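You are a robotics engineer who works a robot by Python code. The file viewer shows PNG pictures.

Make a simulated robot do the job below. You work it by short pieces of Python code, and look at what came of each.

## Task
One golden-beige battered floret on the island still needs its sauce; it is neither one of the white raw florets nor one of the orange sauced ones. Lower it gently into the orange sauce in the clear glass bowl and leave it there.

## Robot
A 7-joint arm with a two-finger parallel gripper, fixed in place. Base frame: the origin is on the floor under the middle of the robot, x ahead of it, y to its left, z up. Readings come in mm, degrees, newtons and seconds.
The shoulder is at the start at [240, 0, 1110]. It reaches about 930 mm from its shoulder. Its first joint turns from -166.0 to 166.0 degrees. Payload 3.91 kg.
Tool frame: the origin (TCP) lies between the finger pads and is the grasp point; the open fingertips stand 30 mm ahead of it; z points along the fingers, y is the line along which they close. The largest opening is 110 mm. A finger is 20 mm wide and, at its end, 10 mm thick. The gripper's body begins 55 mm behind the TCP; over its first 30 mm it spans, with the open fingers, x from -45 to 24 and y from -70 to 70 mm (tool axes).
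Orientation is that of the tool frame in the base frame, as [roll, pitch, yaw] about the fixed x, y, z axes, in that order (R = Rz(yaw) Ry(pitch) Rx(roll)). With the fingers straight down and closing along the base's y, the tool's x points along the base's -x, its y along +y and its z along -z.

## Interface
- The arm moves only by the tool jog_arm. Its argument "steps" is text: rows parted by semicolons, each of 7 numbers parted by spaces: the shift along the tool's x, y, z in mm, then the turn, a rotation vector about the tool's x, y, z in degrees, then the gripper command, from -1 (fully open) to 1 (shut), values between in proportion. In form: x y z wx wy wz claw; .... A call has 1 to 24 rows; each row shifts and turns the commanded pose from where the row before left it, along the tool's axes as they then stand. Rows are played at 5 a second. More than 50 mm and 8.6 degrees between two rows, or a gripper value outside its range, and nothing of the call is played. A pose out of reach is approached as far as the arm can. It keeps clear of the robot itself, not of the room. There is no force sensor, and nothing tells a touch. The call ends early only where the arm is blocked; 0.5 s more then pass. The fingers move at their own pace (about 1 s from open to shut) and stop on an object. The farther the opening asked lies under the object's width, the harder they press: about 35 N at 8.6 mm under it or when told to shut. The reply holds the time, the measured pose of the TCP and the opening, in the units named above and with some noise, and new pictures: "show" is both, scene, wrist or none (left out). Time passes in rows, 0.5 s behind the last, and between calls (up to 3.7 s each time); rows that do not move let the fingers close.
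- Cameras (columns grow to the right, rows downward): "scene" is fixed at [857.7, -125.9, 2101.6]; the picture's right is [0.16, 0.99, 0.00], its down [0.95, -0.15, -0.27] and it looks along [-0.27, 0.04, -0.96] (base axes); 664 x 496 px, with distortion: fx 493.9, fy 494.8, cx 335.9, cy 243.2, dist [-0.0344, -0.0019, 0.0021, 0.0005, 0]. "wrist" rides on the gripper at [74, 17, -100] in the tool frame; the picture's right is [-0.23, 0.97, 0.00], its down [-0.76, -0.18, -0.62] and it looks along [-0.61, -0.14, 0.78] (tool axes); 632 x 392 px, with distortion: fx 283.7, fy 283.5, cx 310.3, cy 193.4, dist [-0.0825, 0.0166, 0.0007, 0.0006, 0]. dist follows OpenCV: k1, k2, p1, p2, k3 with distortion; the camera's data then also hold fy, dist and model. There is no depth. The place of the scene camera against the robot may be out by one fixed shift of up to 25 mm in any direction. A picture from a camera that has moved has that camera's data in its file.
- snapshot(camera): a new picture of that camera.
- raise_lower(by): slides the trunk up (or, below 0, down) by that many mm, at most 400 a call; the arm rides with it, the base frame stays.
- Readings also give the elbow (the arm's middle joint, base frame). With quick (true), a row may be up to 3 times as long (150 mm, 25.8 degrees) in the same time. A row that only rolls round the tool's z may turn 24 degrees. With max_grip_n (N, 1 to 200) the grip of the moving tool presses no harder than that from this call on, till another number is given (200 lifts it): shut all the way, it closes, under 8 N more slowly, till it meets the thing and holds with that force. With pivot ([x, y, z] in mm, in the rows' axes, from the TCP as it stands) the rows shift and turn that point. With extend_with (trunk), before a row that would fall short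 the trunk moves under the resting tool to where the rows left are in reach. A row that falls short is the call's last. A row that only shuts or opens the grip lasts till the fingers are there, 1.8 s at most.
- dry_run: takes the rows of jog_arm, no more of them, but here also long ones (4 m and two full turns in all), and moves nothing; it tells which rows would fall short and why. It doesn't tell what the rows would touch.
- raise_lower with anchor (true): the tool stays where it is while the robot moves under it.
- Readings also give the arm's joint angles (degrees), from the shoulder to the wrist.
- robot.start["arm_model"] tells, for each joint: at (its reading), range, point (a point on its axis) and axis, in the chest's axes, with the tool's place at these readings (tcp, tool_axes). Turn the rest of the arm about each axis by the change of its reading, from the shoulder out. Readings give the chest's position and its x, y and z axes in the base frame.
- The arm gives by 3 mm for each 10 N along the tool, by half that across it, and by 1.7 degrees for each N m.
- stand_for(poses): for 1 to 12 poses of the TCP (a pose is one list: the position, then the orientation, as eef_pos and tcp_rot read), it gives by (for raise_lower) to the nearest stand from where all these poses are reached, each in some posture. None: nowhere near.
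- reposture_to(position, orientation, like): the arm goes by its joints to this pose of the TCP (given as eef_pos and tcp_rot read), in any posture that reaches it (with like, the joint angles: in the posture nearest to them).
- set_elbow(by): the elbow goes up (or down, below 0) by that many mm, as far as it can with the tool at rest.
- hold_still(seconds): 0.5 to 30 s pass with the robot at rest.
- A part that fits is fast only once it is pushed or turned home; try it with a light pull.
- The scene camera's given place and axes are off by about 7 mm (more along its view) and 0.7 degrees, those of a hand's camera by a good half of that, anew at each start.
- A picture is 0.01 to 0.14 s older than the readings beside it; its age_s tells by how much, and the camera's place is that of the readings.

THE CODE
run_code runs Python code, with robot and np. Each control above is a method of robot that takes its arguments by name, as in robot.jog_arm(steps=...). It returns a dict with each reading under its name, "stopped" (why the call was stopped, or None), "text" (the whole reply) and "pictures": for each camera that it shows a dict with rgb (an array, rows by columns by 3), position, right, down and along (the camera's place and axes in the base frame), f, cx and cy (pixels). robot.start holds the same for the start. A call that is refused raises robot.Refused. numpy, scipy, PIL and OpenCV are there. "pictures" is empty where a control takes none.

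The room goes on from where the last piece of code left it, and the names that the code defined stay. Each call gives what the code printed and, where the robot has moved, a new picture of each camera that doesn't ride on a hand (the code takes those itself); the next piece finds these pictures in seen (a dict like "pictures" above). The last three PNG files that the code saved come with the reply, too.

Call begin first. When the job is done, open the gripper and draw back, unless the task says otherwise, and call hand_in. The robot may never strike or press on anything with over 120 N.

Request:
begin()

```text
The code runs in /workdir/runs/start0.
t: 0.0
eef_pos: [511.7, -216.1, 1234.0]
tcp_rot: [-179.9, 0.0, -179.9]
opening: 110.0
joint angles: [-23.3, 112.9, 52.1, 108.5, 52.9, 114.4, 78.5]
elbow: [551.0, 99.7, 1271.0]
trunk travel left (down, up): [-625.0, 57.0]
chest position: [139.5, 0.2, 1110.0]
chest axes: [[1.0, 0.0, 0.0], [0.0, 1.0, 0.0], [0.0, 0.0, 1.0]]
at 0 s; pictures: scene
```

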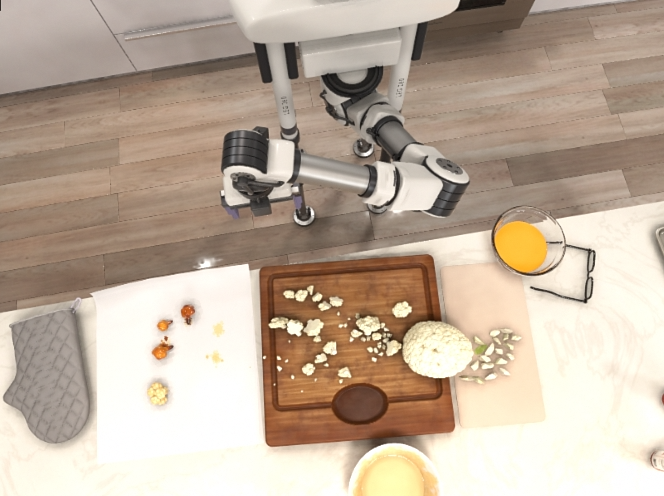

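```python
from PIL import Image
import cv2
for k,v in robot.start.items():
    if k!='pictures': print(k, v)
p=robot.start['pictures']['scene']
print({k:v for k,v in p.items() if k!='rgb'})
im=Image.fromarray(p['rgb'])
im.crop((80,250,280,470)).resize((1000,1100),Image.BICUBIC).save('a.png')
im.crop((460,180,620,330)).resize((960,900),Image.BICUBIC).save('b.png')
r=robot.snapshot(camera='wrist')
w=r['pictures']['wrist']
print({k:v for k,v in w.items() if k!='rgb'})
Image.fromarray(w['rgb']).save('w.png')
```

```text
stopped None
text t: 0.0
eef_pos: [511.7, -216.1, 1234.0]
tcp_rot: [-179.9, 0.0, -179.9]
opening: 110.0
joint angles: [-23.3, 112.9, 52.1, 108.5, 52.9, 114.4, 78.5]
elbow: [551.0, 99.7, 1271.0]
trunk travel left (down, up): [-625.0, 57.0]
chest position: [139.5, 0.2, 1110.0]
chest axes: [[1.0, 0.0, 0.0], [0.0, 1.0, 0.0], [0.0, 0.0, 1.0]]
t 0.0
eef_pos [511.7, -216.1, 1234.0]
tcp_rot [-179.9, 0.0, -179.9]
opening 110.0
joint angles [-23.3, 112.9, 52.1, 108.5, 52.9, 114.4, 78.5]
elbow [551.0, 99.7, 1271.0]
trunk travel left (down, up) [-625.0, 57.0]
chest position [139.5, 0.2, 1110.0]
chest axes [[1.0, 0.0, 0.0], [0.0, 1.0, 0.0], [0.0, 0.0, 1.0]]
arm_model {'at': [-23.31, 112.94, 52.06, 108.49, 52.9, 114.41, 78.54], 'range': [[-164.0, 164.0], [-66.0, 124.0], [-147.0, 147.0], [2.0, 147.0], [-164.0, 164.0], [-115.0, 115.0], [-172.0, 172.0]], 'point': [[100.0, 0.0, 100.0], [100.0, 0.0, 0.0], [191.3, 39.3, 42.1], [407.7, 102.3, 160.3], [416.2, 2.5, 227.3], [371.9, -216.0, 328.5], [371.9, -216.0, 258.5]], 'axis': [[0.0, 0.0, -1.0], [0.3956, -0.9184, 0.0], [0.8458, 0.3643, 0.3898], [0.5256, -0.443, -0.7263], [-0.181, -0.8924, 0.4133], [0.98, -0.1988, 0.0], [0.0, 0.0, -1.0]], 'slides': [False, False, False, False, False, False, False], 'tcp': [371.9, -216.0, 123.5],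 'tool_axes': [[-1.0, 0.0, 0.0], [0.0, 1.0, 0.0], [0.0, 0.0, -1.0]]}
{'position': array([ 857.7, -125.9, 2101.6]), 'right': array([0.1585, 0.9874, 0.    ]), 'down': array([ 0.9503, -0.1525, -0.2714]), 'along': array([-0.2679,  0.043 , -0.9625]), 'f': 493.9, 'cx': 335.9, 'cy': 243.2, 'fy': 494.8, 'dist': array([-0.0344, -0.0019,  0.0021,  0.0005,  0.    ]), 'model': 'radial', 'age_s': 0.111}
{'position': array([ 437.9, -198.1, 1333.3]), 'right': array([2.274e-01, 9.738e-01, 1.000e-04]), 'down': array([ 0.7627, -0.1782,  0.6217]), 'along': array([ 0.6055, -0.1413, -0.7832]), 'f': 283.7, 'cx': 310.3, 'cy': 193.4, 'fy': 283.5, 'dist': array([-0.0825,  0.0166,  0.0007,  0.0006,  0.    ]), 'model': 'radial', 'age_s': 0.099}
at 0 s; pictures: a.png, b.png, w.png
```

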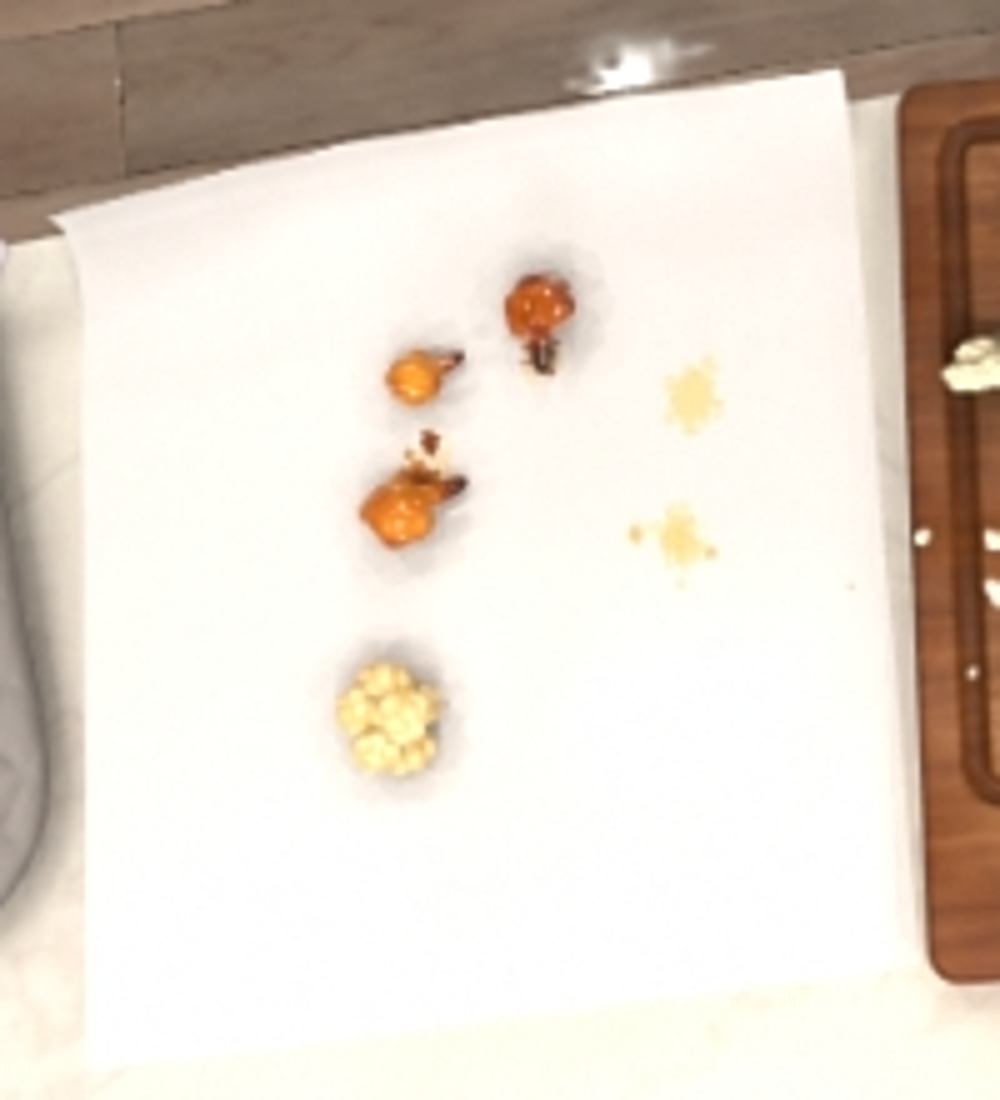

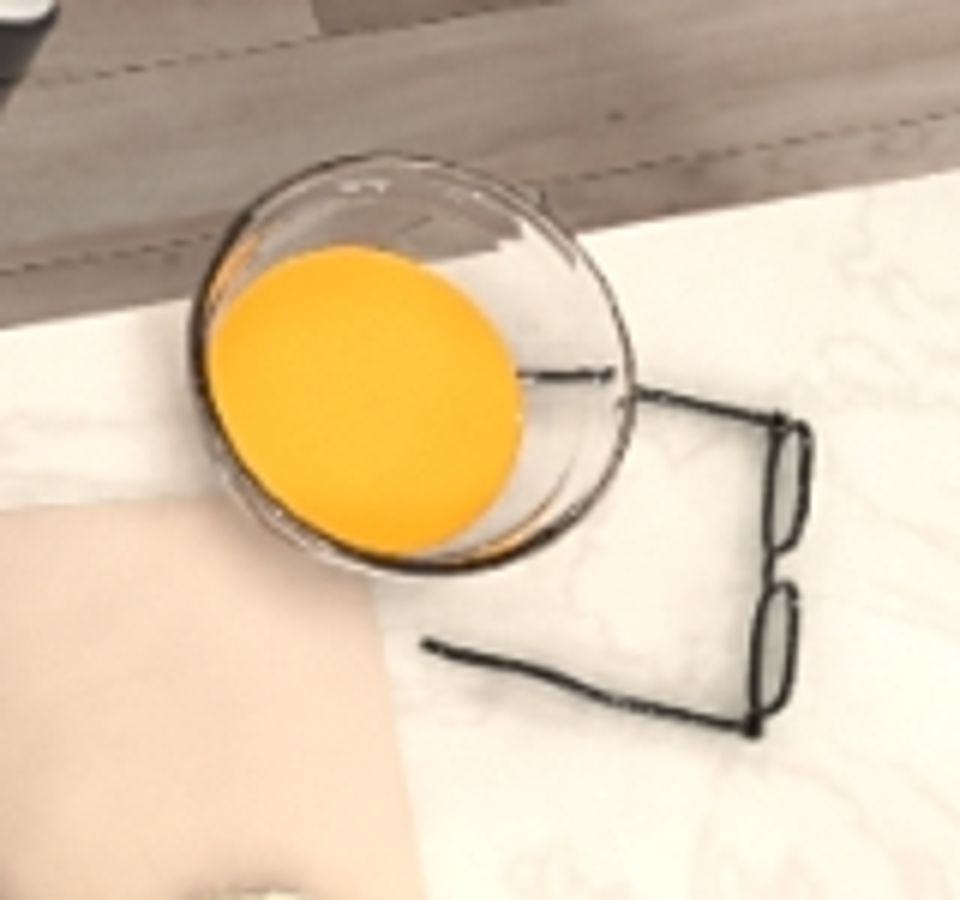

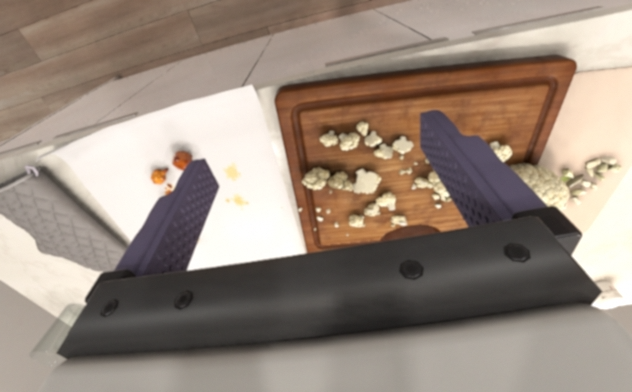

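```python
from scipy.spatial.transform import Rotation as Rot
def ray(p,u,v):
    K=np.array([[p['f'],0,p['cx']],[0,p.get('fy',p['f']),p['cy']],[0,0,1.]])
    n=cv2.undistortPointsIter(np.array([[[u,v]]],float),K,np.array(p['dist'],float),None,None,(cv2.TERM_CRITERIA_COUNT|cv2.TERM_CRITERIA_EPS,100,1e-9))[0,0]
    d=n[0]*np.array(p['right'])+n[1]*np.array(p['down'])+np.array(p['along'])
    return np.array(p['position'],float),d/np.linalg.norm(d)
def at_z(p,u,v,z):
    o,d=ray(p,u,v); return o+d*(z-o[2])/d[2]
def tri(obs):
    A=np.zeros((3,3));b=np.zeros(3);rs=[]
    for p,u,v in obs:
        o,d=ray(p,u,v);M=np.eye(3)-np.outer(d,d);A+=M;b+=M@o;rs.append((o,M))
    X=np.linalg.solve(A,b)
    return X,[round(float(np.linalg.norm(M@(X-o))),1) for o,M in rs]
def proj(p,X):
    X=np.atleast_2d(np.array(X,float))-np.array(p['position'])
    c=np.stack([X@p['right'],X@p['down'],X@p['along']],1)
    K=np.array([[p['f'],0,p['cx']],[0,p.get('fy',p['f']),p['cy']],[0,0,1.]])
    return cv2.projectPoints(c,np.zeros(3),np.zeros(3),K,np.array(p['dist'],float))[0][:,0]
np.set_printoptions(precision=1,suppress=True)
S0=robot.start['pictures']['scene']; W0=w
for n,a,b in [('stain1',(218.5,329),(232.5,172)),('stain2',(216,357.5),(238.5,200.5)),('red',(187.8,311),(182,159.5)),('or',(162.6,325.5),(158.5,176.5)),('papercorner',(248,264),(252,85))]:
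    print(n,tri([(S0,*a),(W0,*b)]))
for z in (880,900,920):
    print(z,at_z(S0,158,393.5,z+25),at_z(S0,521,247,z+30))
```

```text
stain1 (array([ 688.2, -393. ,  907.1]), [8.5, 8.5])
stain2 (array([ 753.7, -406.4,  907.5]), [9.7, 9.7])
red (array([ 634.7, -458.3,  925.2]), [9.6, 9.6])
or (array([ 658.7, -521.3,  921.7]), [9.3, 9.3])
papercorner (array([ 544.7, -302.1,  919.6]), [7.2, 7.2])
880 [ 817.4 -540.1  905. ] [609.1 385.  910. ]
900 [ 818.1 -533.1  925. ] [613.3 376.4 930. ]
920 [ 818.8 -526.2  945. ] [617.5 367.8 950. ]
at 0 s; pictures: none, as the robot has not moved
```

```python
ST={'r':robot.start,'g':-1.0}
def RM(rpy): return Rot.from_euler('xyz',rpy,degrees=True).as_matrix()
def RPY(R): return Rot.from_matrix(R).as_euler('xyz',degrees=True)
def cur(): return np.array(ST['r']['eef_pos'],float),RM(ST['r']['tcp_rot'])
DOWN=np.diag([-1.,1,-1])
def ori(yaw=0,lean=0,leandir=0):
    # yaw about vertical from DOWN; then lean so that fingers point toward azimuth leandir
    a=np.radians(leandir); ax=np.array([np.sin(a),-np.cos(a),0])
    return Rot.from_rotvec(ax*np.radians(lean)).as_matrix()@Rot.from_euler('z',yaw,degrees=True).as_matrix()@DOWN
def rows_to(P,R,g=None,step=30,astep=6,frm=None,n=None,ease=False):
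    p0,R0=cur() if frm is None else frm
    g=ST['g'] if g is None else g
    P=np.array(P,float); rv=Rot.from_matrix(R0.T@R).as_rotvec()
    if n is None:
        n=int(max(1,np.ceil(np.linalg.norm(P-p0)/step*(1.5 if ease else 1)),np.ceil(np.degrees(np.linalg.norm(rv))/astep*(1.5 if ease else 1))))
    s=np.linspace(0,1,n+1)
    if ease: s=3*s**2-2*s**3
    out=[]
    for i in range(n):
        Ri=R0@Rot.from_rotvec(rv*s[i]).as_matrix(); ds=s[i+1]-s[i]
        out.append(list(Ri.T@(P-p0)*ds)+list(np.degrees(rv)*ds)+[g])
    return out
def txt(rows): return '; '.join(' '.join('%.3f'%x for x in r) for r in rows)
def rep(r):
    print('t',r['t'],'pos',r['eef_pos'],'rot',r['tcp_rot'],'open',r['opening'],'J',r['joint angles'],'elbow',r['elbow'],'stopped',r['stopped'])
def play(rows,**kw):
    for i in range(0,len(rows),24):
        r=robot.jog_arm(steps=txt(rows[i:i+24]),**kw); ST['r']=r; ST['g']=rows[min(i+23,len(rows)-1)][6]
        if r['stopped']: print(r['text']); break
    rep(r); return r
def go(P,R,g=None,step=30,astep=6,ease=True,**kw):
    return play(rows_to(P,R,g,step,astep,ease=ease),**kw)
def dry(P,R,frm=None):
    r=robot.dry_run(steps=txt(rows_to(P,R,n=12,frm=frm))); print(r['text'])
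def snap(name=None,cam='wrist',scale=2):
    p=robot.snapshot(camera=cam)['pictures'][cam]
    if name:
        im=Image.fromarray(p['rgb']); im.resize((im.width*scale,im.height*scale),Image.BICUBIC).save(name)
    return p
print(ori(0,25,-43))
for yaw in (-43,137):
  for lean in (15,20,25,30):
    print(yaw,lean,robot.stand_for(poses=[[818,-535,925]+list(RPY(ori(yaw,lean,-43)))])['text'])
dry([600,376,1150],ori(0))
dry([720,-470,1100],ori(-20,10,-43))
```

```text
[[-0.9  0.   0.3]
 [-0.   1.  -0.3]
 [-0.3 -0.3 -0.9]]
-43 15 by: None
-43 20 by: None
-43 25 by: None
-43 30 by: 0.0
137 15 by: None
137 20 by: None
137 25 by: None
137 30 by: 0.0
would fall short: row 12 (row 12: joint 6, 7 at its end (1 is at the shoulder); short by 35.0 mm and 0.0 degrees; another posture of the arm reaches the last pose; with extend_with the robot looks for a place from which the rows are in reach)
every row is in reach
at 0 s; pictures: scene
```

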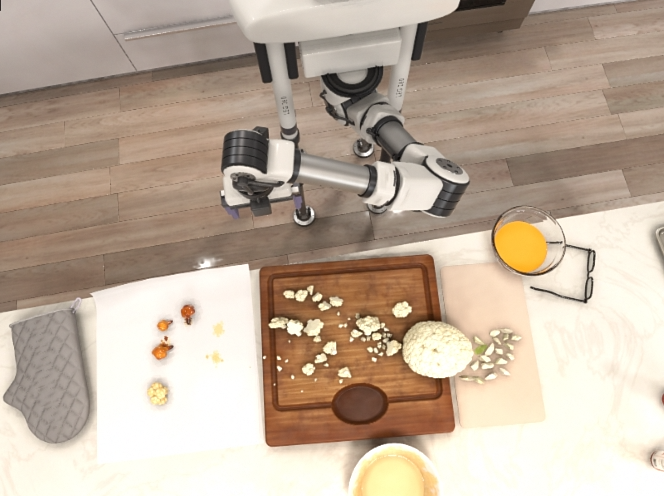

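```python
dry([660,-520,1130],ori(0,5,-43))
r=go([640,-430,1130],ori(0,0,-43)); W1=snap('w1.png')
r=go([660,-540,1100],ori(0,10,-43)); W2=snap('w2.png')
```

```text
every row is in reach
t 3.2 pos [640.5, -429.9, 1127.9] rot [-179.9, 0.0, -179.9] open 110.0 J [9.7, 108.1, 79.2, 70.4, 76.0, 105.8, 96.1] elbow [570.3, -92.7, 1228.4] stopped None
t 4.9 pos [659.2, -541.5, 1101.5] rot [-173.3, 7.5, -179.8] open 110.0 J [25.5, 106.2, 85.3, 52.4, 85.9, 95.5, 101.5] elbow [538.3, -180.3, 1213.5] stopped None
at 5 s; pictures: scene, w1.png, w2.png
```

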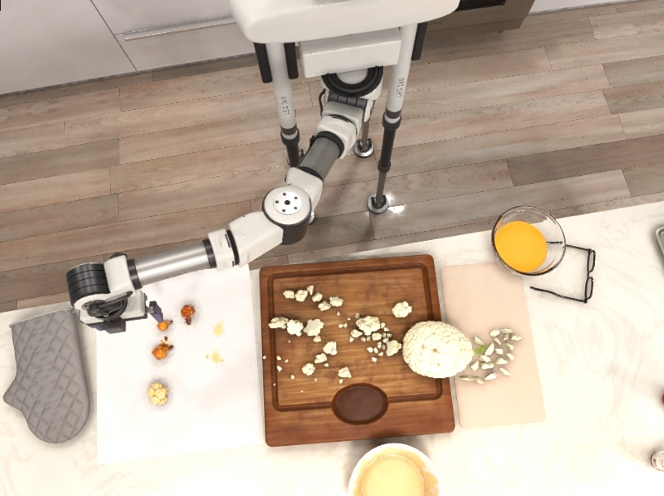

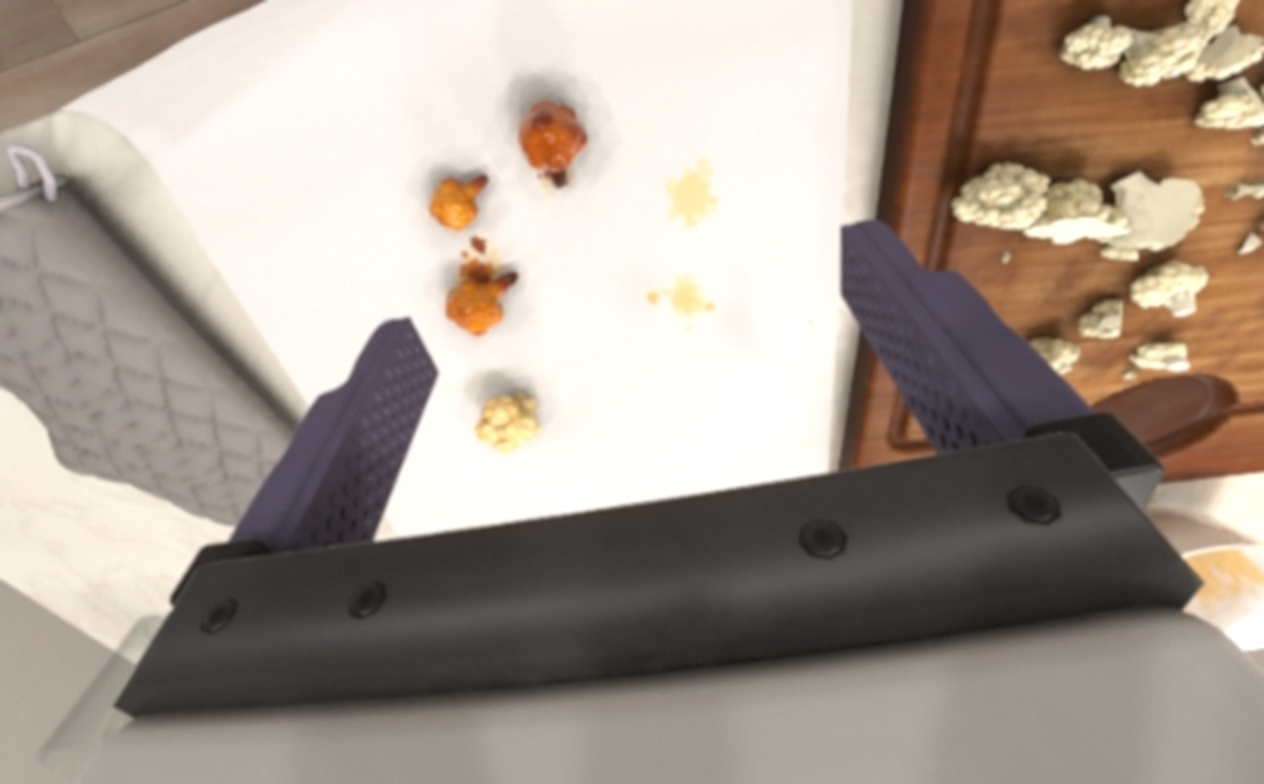

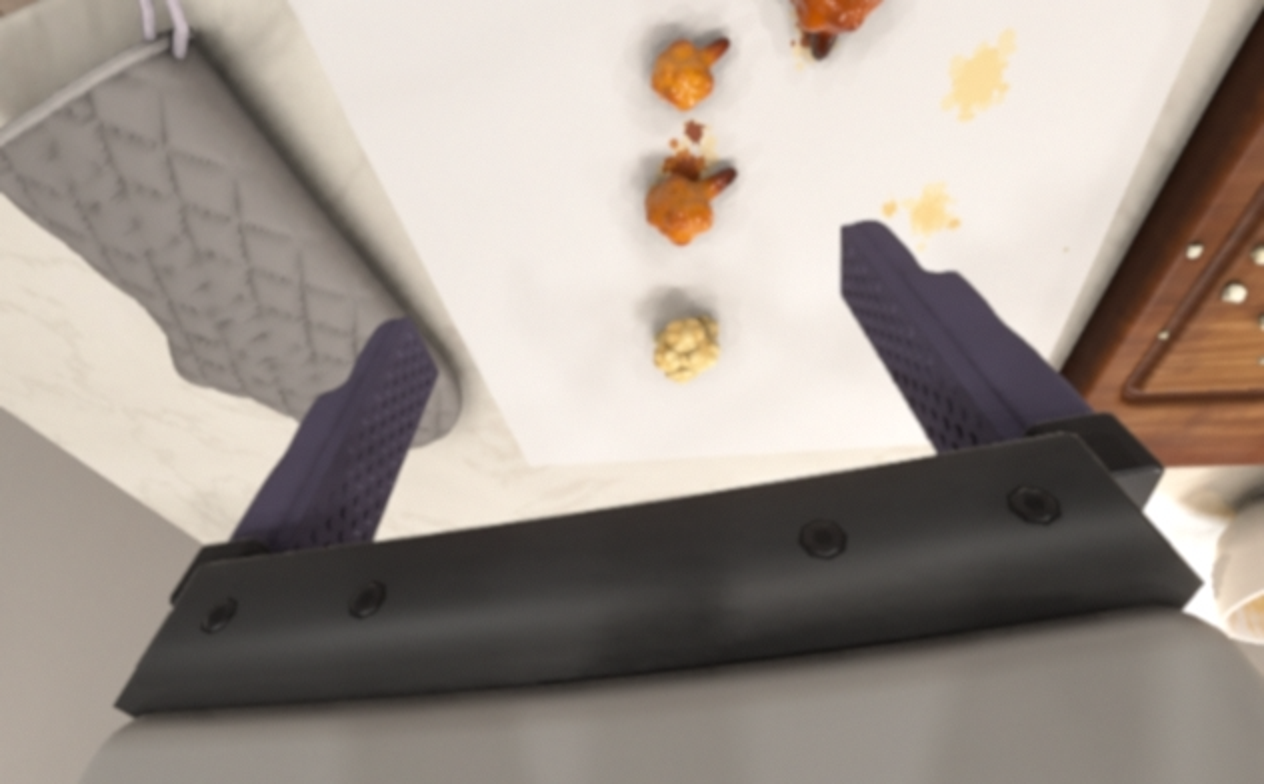

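```python
def h(u,v): return (u/2-0.25,v/2-0.25)
F={'stain1':[(W0,232.5,172),(W1,*h(690,195)),(W2,*h(979,79))],
'stain2':[(W0,238.5,200.5),(W1,*h(686,297)),(W2,*h(930,209))],
'dot':[(W1,*h(653,297)),(W2,*h(889,208))],
'spot':[(W1,*h(478,245)),(W2,*h(694,131))],
'speck':[(W1,*h(810,322)),(W2,*h(1066,249))],
'floret':[(W1,*h(508,421)),(W2,*h(686,348))],
'or1':[(W0,158.5,176.5),(W1,*h(453,204)),(W2,*h(683,75))],
'or2':[(W1,*h(474,307)),(W2,*h(679,209))]}
SS={'stain1':(218.5,329),'stain2':(216,357.5),'dot':(206.7,356.3),'spot':(165.5,337.8),'floret':(157.3,393.3),'or1':(162.3,325.3),'or2':(159.3,352),'speck':(249.8,367)}
for n,o in F.items():
    X,e=tri(o); print(n,X,e,'scene says',at_z(S0,*SS[n],X[2]))
```

```text
stain1 [ 684.1 -399.5  912.8] [0.7, 0.9, 0.9] scene says [ 692.1 -383.6  912.8]
stain2 [ 747.5 -413.   914.5] [0.3, 0.5, 0.3] scene says [ 757.5 -395.5  914.5]
dot [ 743.4 -433.6  914.2] [0.1, 0.1] scene says [ 751.3 -417.   914.2]
spot [ 682.6 -526.4  919.7] [0.0, 0.0] scene says [ 693.9 -508.8  919.7]
speck [ 784.9 -336.3  913.6] [0.2, 0.2] scene says [ 791.5 -319.3  913.6]
floret [ 805.6 -549.9  935.2] [0.3, 0.3] scene says [ 817.8 -531.2  935.2]
or1 [ 653.6 -527.5  926.8] [0.9, 0.8, 0.9] scene says [ 664.5 -512.1  926.8]
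or2 [ 714.6 -538.9  932.8] [0.2, 0.2] scene says [ 726.1 -521.2  932.8]
at 5 s; pictures: none, as the robot has not moved
```

```python
def dryseq(L):
    frm=cur(); rows=[]
    for P,R in L:
        rows+=rows_to(P,R,n=max(1,24//len(L)),frm=frm); frm=(np.array(P,float),R)
    print(robot.dry_run(steps=txt(rows))['text'])
dryseq([([660,-480,1120],ori(137,15,-43)),([760,-510,1020],ori(137,30,-43)),([806,-550,935],ori(137,30,-43))])
dryseq([([660,-480,1120],ori(137,15,-43)),([760,-510,1020],ori(137,33,-43)),([806,-550,935],ori(137,33,-43))])
for y in (90,137,180,225):
    dryseq([([660,-480,1120],ori(137,15,-43)),([680,0,1130],ori((137+y)/2,0)),([603,360,1120],ori(y)),([603,360,960],ori(y))])
```

```text
every row is in reach
every row is in reach
every row is in reach
every row is in reach
every row is in reach
every row is in reach
at 5 s; pictures: scene
```

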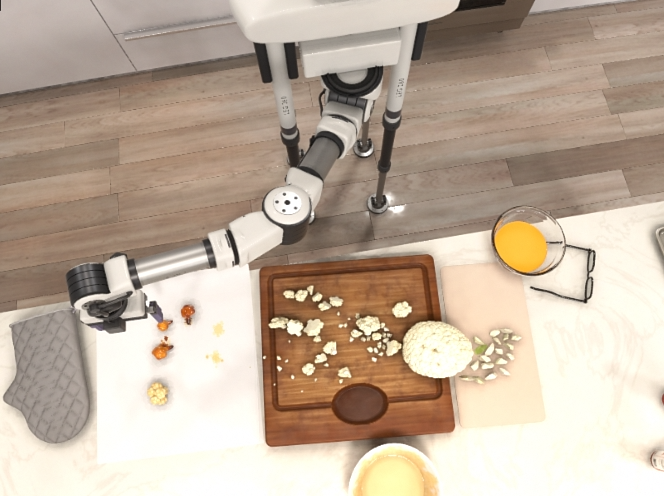

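```python
r=go([650,-400,1150],ori(80,5,-43),step=40,astep=8)
r=go([640,0,1160],ori(90),step=40,astep=8)
r=go([603,230,1130],ori(90),step=40,astep=8); B1=snap('w1.png')
r=go([603,330,1120],ori(90),step=40,astep=8); B2=snap('w2.png')
```

```text
t 8.4 pos [650.3, -398.3, 1150.0] rot [-176.0, -2.6, -100.1] open 110.0 J [2.1, 112.5, 79.8, 77.3, 72.8, 100.6, 16.6] elbow [569.4, -44.9, 1254.5] stopped None
t 11.8 pos [639.5, -0.8, 1159.9] rot [-179.8, 0.1, -90.0] open 110.0 J [-59.8, 109.3, 63.3, 109.5, 61.8, 106.9, 31.5] elbow [435.5, 273.2, 1243.2] stopped None
t 14.0 pos [602.4, 229.9, 1128.4] rot [179.7, -0.1, -90.2] open 110.0 J [-89.3, 106.5, 67.7, 106.9, 66.7, 105.7, 66.0] elbow [276.7, 339.8, 1225.9] stopped None
t 15.4 pos [602.2, 330.3, 1120.7] rot [-179.9, -0.1, -89.6] open 110.0 J [-93.1, 106.6, 73.0, 95.7, 71.0, 104.4, 82.0] elbow [256.2, 344.5, 1224.2] stopped None
at 15 s; pictures: scene, w1.png, w2.png
```

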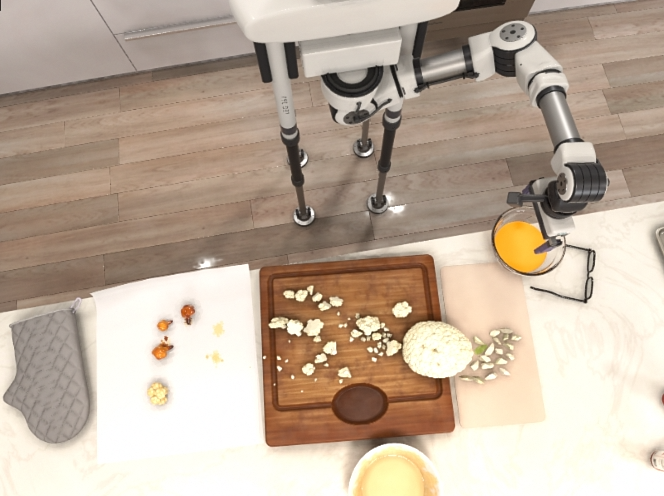

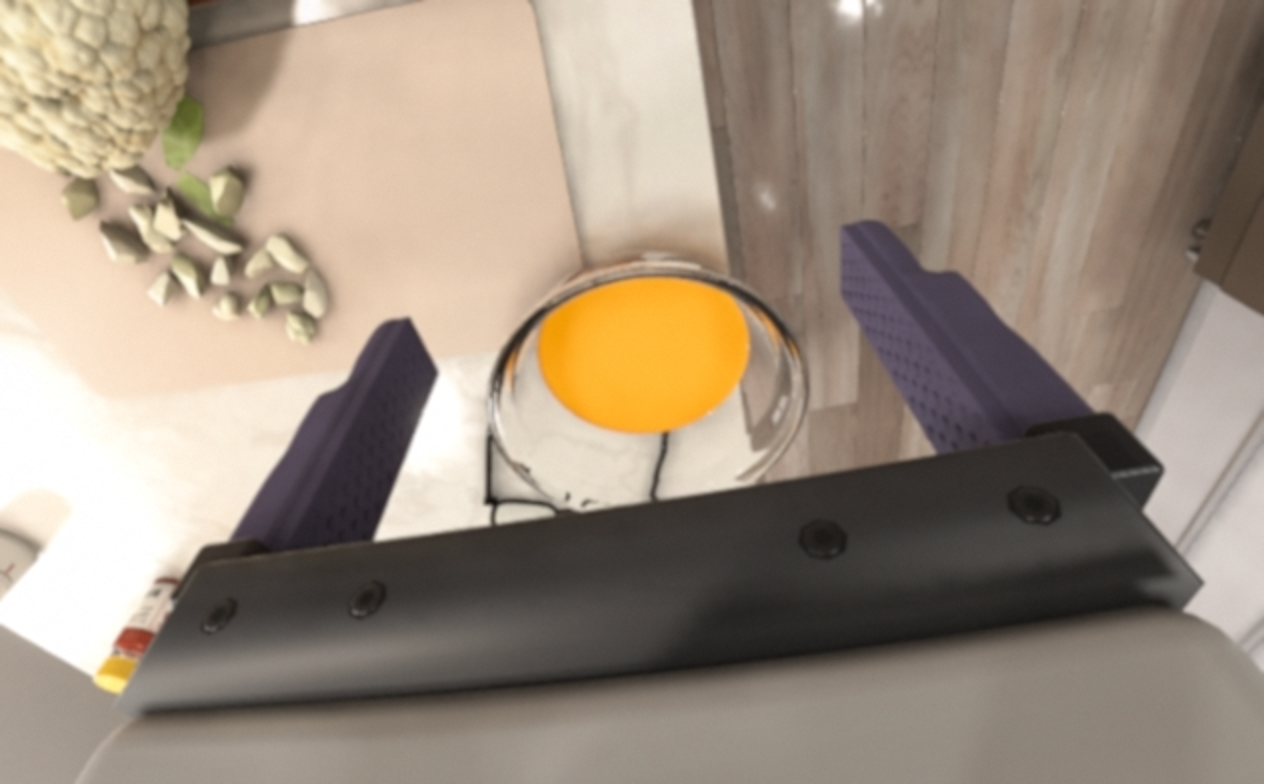

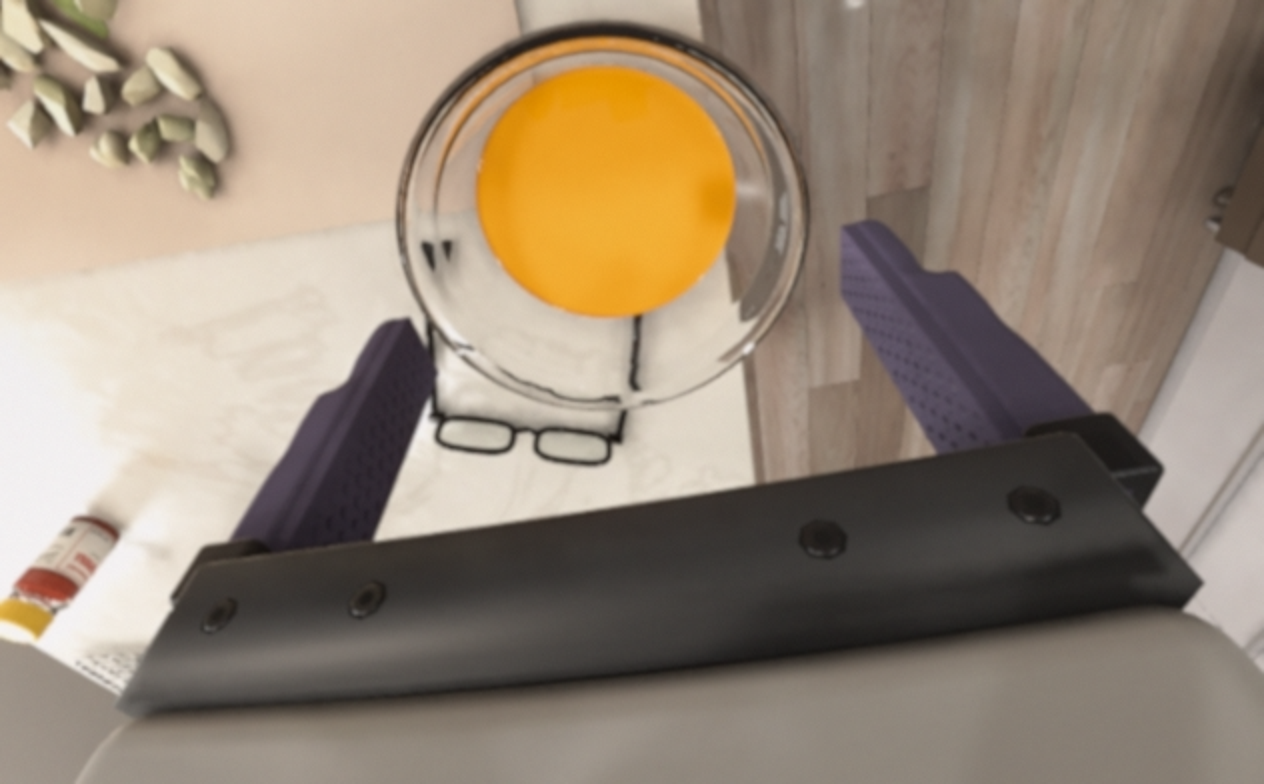

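```python
r=go([620,370,1140],ori(135),step=40,astep=8); B3=snap('w1.png')
from scipy.optimize import least_squares
def sauce_pts(p,roi=None):
    a=p['rgb'].astype(int); m=((a[...,0]-a[...,2])>130)&(a[...,0]>200)
    m=m.astype(np.uint8)
    if roi is not None:
        mm=np.zeros_like(m); mm[roi[1]:roi[3],roi[0]:roi[2]]=1; m*=mm
    m=cv2.morphologyEx(m,cv2.MORPH_OPEN,np.ones((5,5),np.uint8))
    c=max(cv2.findContours(m,cv2.RETR_EXTERNAL,cv2.CHAIN_APPROX_NONE)[0],key=cv2.contourArea)[:,0].astype(float)
    d=c-c.mean(0); return c+0.5*d/np.linalg.norm(d,axis=1)[:,None]
def fitc(obs,x0):
    rays=[]
    for p,pts in obs:
        for u,v in pts: rays.append(np.r_[ray(p,u,v)])
    rays=np.array(rays)
    def f(x):
        X=rays[:,:3]+rays[:,3:]*((x[2]-rays[:,2])/rays[:,5])[:,None]
        return np.hypot(X[:,0]-x[0],X[:,1]-x[1])-x[3]
    s=least_squares(f,x0,loss='soft_l1'); return s.x,np.std(f(s.x))
s1=sauce_pts(B1); s1=s1[s1[:,1]>158]; s2=sauce_pts(B2); s3=sauce_pts(B3)
print(fitc([(B1,s1),(B2,s2)],[603,360,950,60]))
print(fitc([(B1,s1),(B2,s2),(B3,s3)],[603,360,950,60]))
rim1=[h(*q) for q in [(488,405),(497,360),(530,314),(580,280),(650,262),(720,276),(780,318),(808,385),(798,432),(770,470),(500,458),(530,488)]]
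rim2=[h(*q) for q in [(396,215),(410,148),(450,87),(520,39),(600,20),(690,38),(760,92),(798,160),(808,220),(790,300),(750,352),(690,392),(600,408),(520,391),(460,355),(412,292)]]
print(fitc([(B1,rim1),(B2,rim2)],[603,360,1000,80]))
```

```text
t 17.6 pos [620.8, 370.2, 1139.0] rot [-180.0, 0.0, -45.1] open 110.0 J [-90.2, 111.6, 78.2, 84.6, 69.0, 103.0, 46.1] elbow [273.4, 332.8, 1250.9] stopped None
(array([615.9, 355.1, 944.5,  63.9]), np.float64(0.816927390795151))
(array([617. , 359.9, 935.6,  66. ]), np.float64(3.3907650456310785))
(array([616.1, 355.5, 998.4,  85.9]), np.float64(1.6334806387984648))
at 18 s; pictures: scene, w1.png
```

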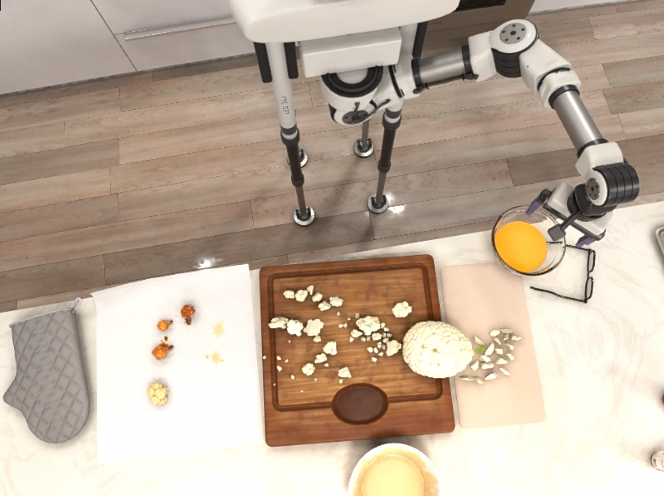

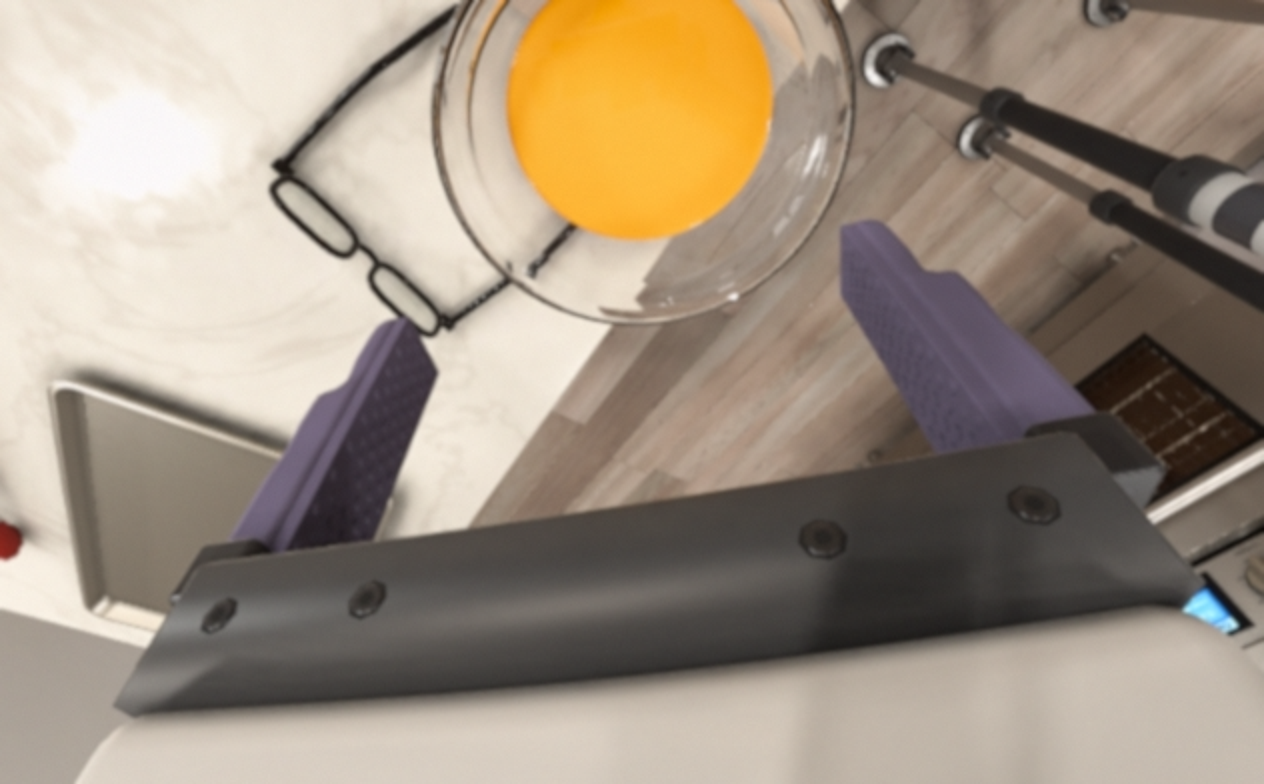

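```python
s3=s3[s3[:,1]>3]
print(fitc([(B1,s1),(B2,s2),(B3,s3)],[603,360,950,60]))
rim3=[h(*q) for q in [(432,115),(440,50),(445,190),(480,252),(540,300),(630,324),(700,313),(770,277),(830,205),(856,110),(848,40)]]
print(fitc([(B1,rim1),(B2,rim2),(B3,rim3)],[603,360,1000,80]))
print(tri([(B1,*h(490,501)),(B2,*h(435,417)),(B3,*h(281,166))]))
print(tri([(B2,*h(619,439)),(B3,*h(447,324))]))
print('fingertips in wrist pic', )
p,R=cur()
print(proj(B3,[p+R@np.array(q) for q in [(10,55,30),(-10,55,30),(10,-55,30),(-10,-55,30),(0,0,0),(0,0,30)]])*2)
```

```text
(array([617.1, 359.6, 935.3,  66.3]), np.float64(1.046714661957571))
(array([617.2, 359.1, 992.9,  88. ]), np.float64(1.6125060175008532))
(array([775.8, 489.7, 916.1]), [0.9, 1.3, 0.8])
(array([653.5, 551.6, 901.5]), [0.1, 0.1])
fingertips in wrist pic
[[836.6 220.4]
 [837.1 291.6]
 [414.6 310.3]
 [445.  368.6]
 [624.2 368.6]
 [623.5 300. ]]
at 18 s; pictures: none, as the robot has not moved
```

```python
r=go([640,200,1160],ori(135),step=40,astep=8)
r=go([680,-100,1160],ori(137),step=40,astep=8)
r=go([720,-460,1110],ori(137,25,-43),step=40,astep=8); W3=snap('w1.png')
r=go([775,-520,1030],ori(137,35,-43),step=30,astep=8); W4=snap('w2.png')
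```

```text
t 19.5 pos [639.7, 200.9, 1160.0] rot [-179.9, 0.1, -45.3] open 110.0 J [-83.2, 114.1, 70.4, 100.5, 62.0, 103.2, 20.5] elbow [310.7, 317.9, 1267.1] stopped None
t 22.3 pos [679.6, -101.2, 1161.4] rot [179.8, -0.2, -42.7] open 110.0 J [-43.9, 116.3, 72.3, 99.4, 60.5, 101.1, -20.0] elbow [493.2, 196.0, 1277.2] stopped None
t 25.4 pos [720.2, -458.9, 1107.8] rot [-180.0, -24.5, -43.1] open 110.0 J [3.4, 108.6, 84.9, 76.7, 88.3, 79.9, -39.4] elbow [576.1, -57.0, 1231.6] stopped None
t 27.0 pos [776.5, -521.5, 1031.3] rot [-179.9, -35.1, -43.2] open 110.0 J [9.9, 100.9, 91.8, 68.2, 100.9, 64.2, -39.7] elbow [581.0, -97.7, 1177.2] stopped None
at 27 s; pictures: scene, w1.png, w2.png
```

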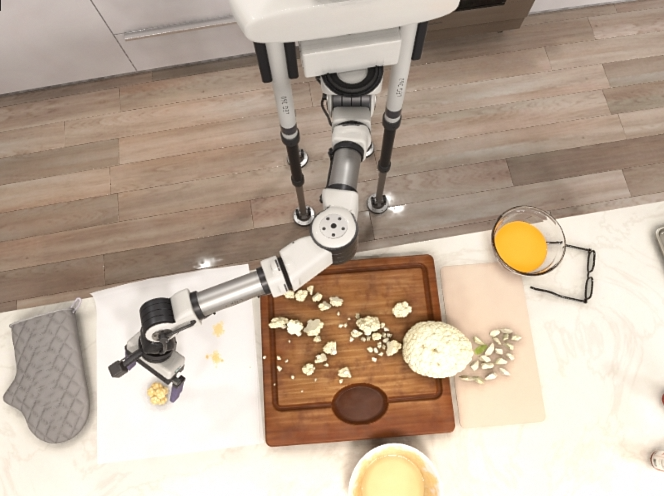

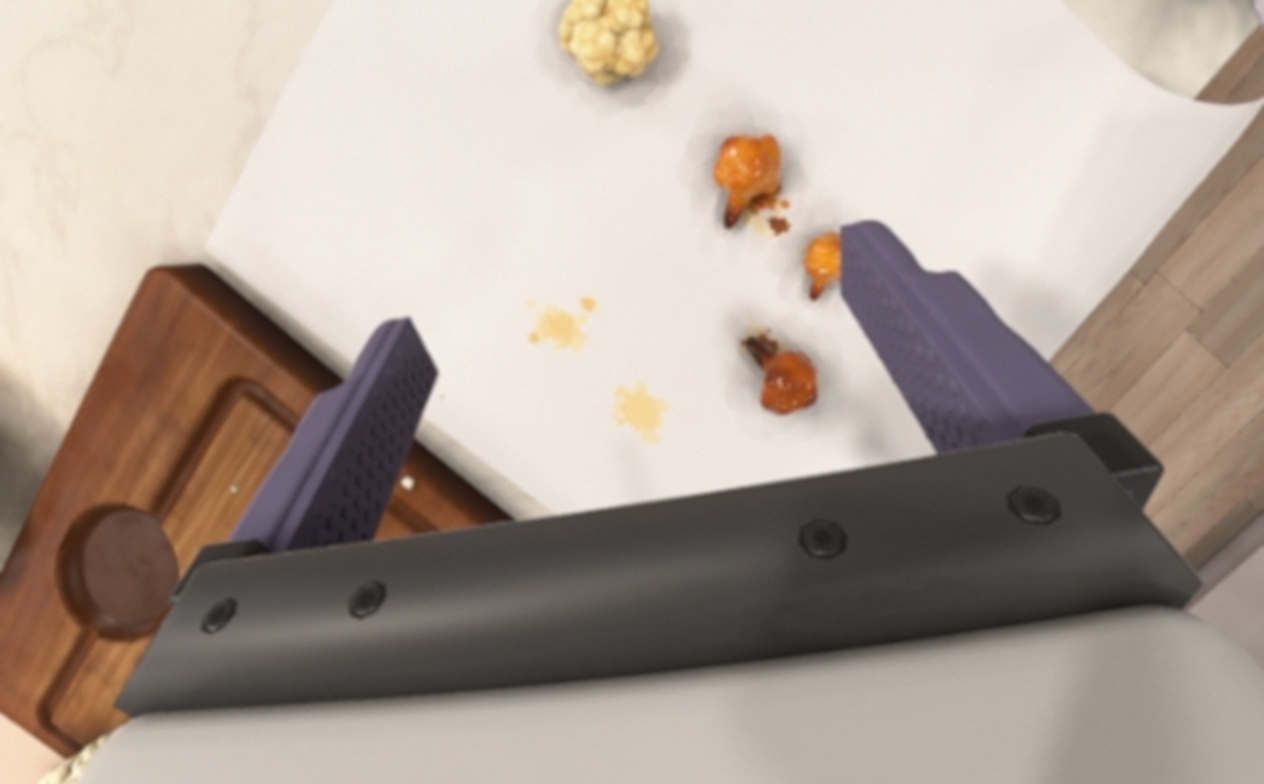

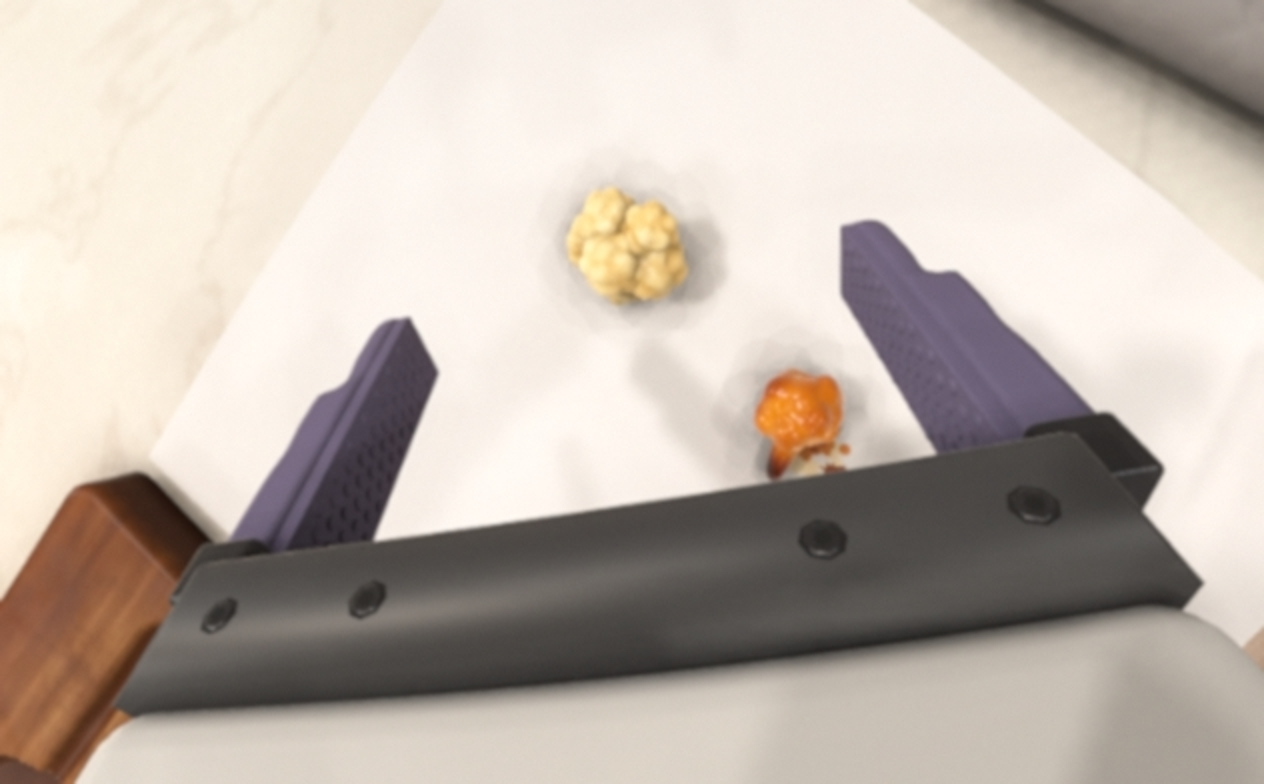

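```python
F={'stain1':[(W0,232.5,172),(W1,*h(690,195)),(W2,*h(979,79)),(W3,*h(640,410))],
'stain2':[(W0,238.5,200.5),(W1,*h(686,297)),(W2,*h(930,209)),(W3,*h(559,328))],
'dot':[(W1,*h(653,297)),(W2,*h(889,208)),(W3,*h(588,304))],
'dot2':[(W1,*h(710,306)),(W2,*h(954,222)),(W3,*h(534,338))],
'spot':[(W1,*h(478,245)),(W2,*h(694,131)),(W3,*h(779,225))],
'dot3':[(W1,*h(464,255)),(W2,*h(674,143)),(W3,*h(785,204)),(W4,*h(845,449))],
'speck':[(W1,*h(810,322)),(W2,*h(1066,249)),(W3,*h(441,397))],
'crumb':[(W2,*h(1194,250)),(W3,*h(407,483))],
'gl1':[(B1,*h(490,501)),(B2,*h(435,417)),(B3,*h(281,166))],
'gl2':[(B2,*h(619,439)),(B3,*h(447,324))]}
for n,o in F.items(): print(n,*tri(o))
def corr(p,x):
    A=np.stack([p['right'],p['down'],p['along']],1)
    q=dict(p); q['position']=np.array(p['position'])+A@x[:3]; A2=A@Rot.from_rotvec(np.radians(x[3:6])).as_matrix()
    q['right'],q['down'],q['along']=A2.T; return q
names=list(F); X0=np.array([tri(F[n])[0] for n in names])
p_,R_=np.array([620.8,370.2,1139.0]),RM([-180,0,-45.1])
def res(x):
    o=[x[:3]/2.5,x[3:6]/0.3]
    for i,n in enumerate(names):
        for p,u,v in F[n]: o.append((proj(corr(p,x),x[6+3*i:9+3*i])[0]-[u,v])/0.7)
    return np.concatenate(o)
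s=least_squares(res,np.r_[np.zeros(6),X0.ravel()]); CX=s.x[:6]
print(np.round(CX,2).tolist(),np.std(res(s.x)[6:]))
for i,n in enumerate(names): print(n,s.x[6+3*i:9+3*i])
def fl_mask(p,c,rad=45):
    a=p['rgb'].astype(int); m=((a[...,0]-a[...,2])>42).astype(np.uint8)
    mm=np.zeros_like(m); cv2.circle(mm,(int(c[0]),int(c[1])),rad,1,-1); m*=mm
    m=cv2.morphologyEx(m,cv2.MORPH_CLOSE,np.ones((3,3),np.uint8))
    cs=max(cv2.findContours(m,cv2.RETR_EXTERNAL,cv2.CHAIN_APPROX_NONE)[0],key=cv2.contourArea)
    m=np.zeros_like(m); cv2.drawContours(m,[cs],0,1,-1); return m
obs=[];crops=[]
for p,c in [(W1,h(508,421)),(W2,h(686,348)),(W4,h(627,245))]:
    m=fl_mask(p,c,40); ys,xs=np.nonzero(m); obs.append((corr(p,CX),xs.mean(),ys.mean())); print(np.ptp(xs)+1,np.ptp(ys)+1)
    crops.append(np.array(Image.fromarray(p['rgb']).crop((int(c[0])-45,int(c[1])-45,int(c[0])+45,int(c[1])+45)).resize((540,540),Image.BICUBIC)))
print(tri(obs))
Image.fromarray(np.hstack(crops)).save('a.png')
print(fitc([(corr(B1,CX),s1),(corr(B2,CX),s2),(corr(B3,CX),s3)],[603,360,950,60]))
print(fitc([(corr(B1,CX),rim1),(corr(B2,CX),rim2),(corr(B3,CX),rim3)],[603,360,1000,80]))
```

```text
stain1 [ 684.8 -399.3  911.8] [0.9, 1.1, 1.0, 1.0]
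stain2 [ 749.5 -412.7  912.4] [1.6, 0.7, 1.1, 2.4]
dot [ 745.2 -432.9  911.6] [0.8, 0.2, 0.8]
dot2 [ 760.  -398.3  911.1] [0.9, 0.5, 0.9]
spot [ 685.3 -527.6  913.6] [1.1, 0.8, 0.6]
dot3 [ 689.8 -538.4  912.3] [1.5, 1.0, 0.5, 0.5]
speck [ 787.4 -334.3  910.8] [1.3, 0.5, 1.6]
crumb [ 773.  -291.2  941.8] [1.0, 1.0]
gl1 [775.8 489.7 916.1] [0.9, 1.3, 0.8]
gl2 [653.5 551.6 901.5] [0.1, 0.1]
[-1.07, 0.11, 1.2, -0.06, 0.32, 0.11] 0.4960384128236939
stain1 [ 685.2 -398.8  912.7]
stain2 [ 750.1 -411.7  912.2]
dot [ 744.5 -432.8  914. ]
dot2 [ 759.1 -398.4  913.6]
spot [ 685.1 -526.5  915.9]
dot3 [ 690.  -537.6  913.5]
speck [ 786.2 -335.1  913.5]
crumb [ 771.4 -293.9  945.2]
gl1 [773.8 489.6 916.4]
gl2 [651.7 548.8 905.1]
34 30
35 34
62 60
(array([ 812. , -551.1,  928.9]), [1.0, 1.1, 0.5])
(array([616.2, 359.8, 937.1,  65.7]), np.float64(0.9018417984922011))
(array([616.5, 359.4, 993.6,  87.5]), np.float64(1.4737458350692394))
at 27 s; pictures: a.png
```

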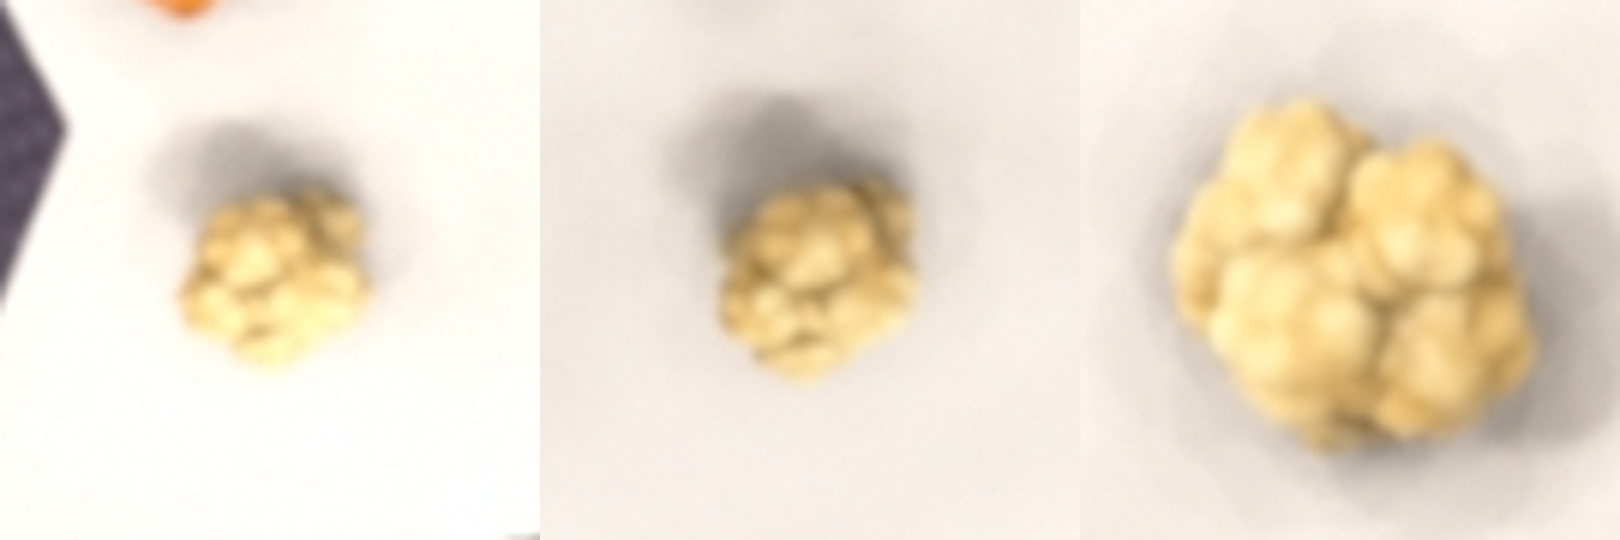

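```python
r=go([800,-540,1000],ori(137,35,-43),step=20); W5=snap('w1.png')
c=proj(corr(W5,CX),[812,-551,929])[0]; print(c)
m=fl_mask(W5,c,50)
cs=max(cv2.findContours(m,cv2.RETR_EXTERNAL,cv2.CHAIN_APPROX_NONE)[0],key=cv2.contourArea)[:,0].astype(float)
OUT=np.array([at_z(corr(W5,CX),u,v,930)[:2] for u,v in cs]); print(OUT.mean(0),OUT.min(0),OUT.max(0))
ys,xs=np.nonzero(m); print(tri(obs+[(corr(W5,CX),xs.mean(),ys.mean())]))
C=(OUT.min(0)+OUT.max(0))/2
for yaw in range(90,200,8):
    a=np.radians(yaw+90); d=np.array([np.cos(a),np.sin(a)]); e=np.array([-d[1],d[0]])
    s_=(OUT-C)@d; t_=(OUT-C)@e; k=abs(t_)<11
    print(yaw,'full %.1f pad %.1f'%(np.ptp(s_),np.ptp(s_[k])),'contacts t: %.1f %.1f'%(t_[k][s_[k].argmin()],t_[k][s_[k].argmax()]))
# rectified top view
g=np.mgrid[-40:40:0.125,-40:40:0.125]; P=np.stack([g[0]+812,g[1]-551,np.full_like(g[0],930)],-1).reshape(-1,3)
uv=proj(corr(W5,CX),P).reshape(640,640,2).astype(np.float32)
Image.fromarray(cv2.remap(W5['rgb'],uv[...,0],uv[...,1],cv2.INTER_CUBIC)).save('a.png')
```

```text
t 28.1 pos [798.1, -540.3, 1000.1] rot [-179.9, -35.1, -43.2] open 110.0 J [14.7, 97.4, 93.2, 58.9, 101.4, 61.4, -35.1] elbow [575.6, -120.8, 1154.4] stopped None
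[319.1 155.8]
[ 811.4 -549.8] [ 785.  -570.8] [ 836.1 -527.5]
(array([ 811.5, -550.6,  929.7]), [1.2, 0.7, 1.1, 0.9])
90 full 51.1 pad 51.1 contacts t: -1.2 3.8
98 full 51.3 pad 51.3 contacts t: 2.3 0.2
106 full 51.1 pad 51.1 contacts t: -0.9 -3.4
114 full 50.5 pad 50.5 contacts t: 2.7 -4.8
122 full 48.9 pad 48.9 contacts t: 6.2 -8.3
130 full 47.3 pad 47.3 contacts t: -0.0 -8.9
138 full 45.7 pad 45.7 contacts t: 3.4 5.1
146 full 45.5 pad 45.5 contacts t: 6.7 2.0
154 full 44.5 pad 44.5 contacts t: 8.4 0.4
162 full 42.9 pad 42.8 contacts t: -1.5 -2.7
170 full 42.6 pad 42.6 contacts t: -4.0 -5.7
178 full 43.2 pad 43.2 contacts t: -2.0 0.8
186 full 43.2 pad 43.2 contacts t: 1.1 -2.3
194 full 42.5 pad 42.5 contacts t: 2.5 -3.7
at 28 s; pictures: scene, w1.png, a.png
```

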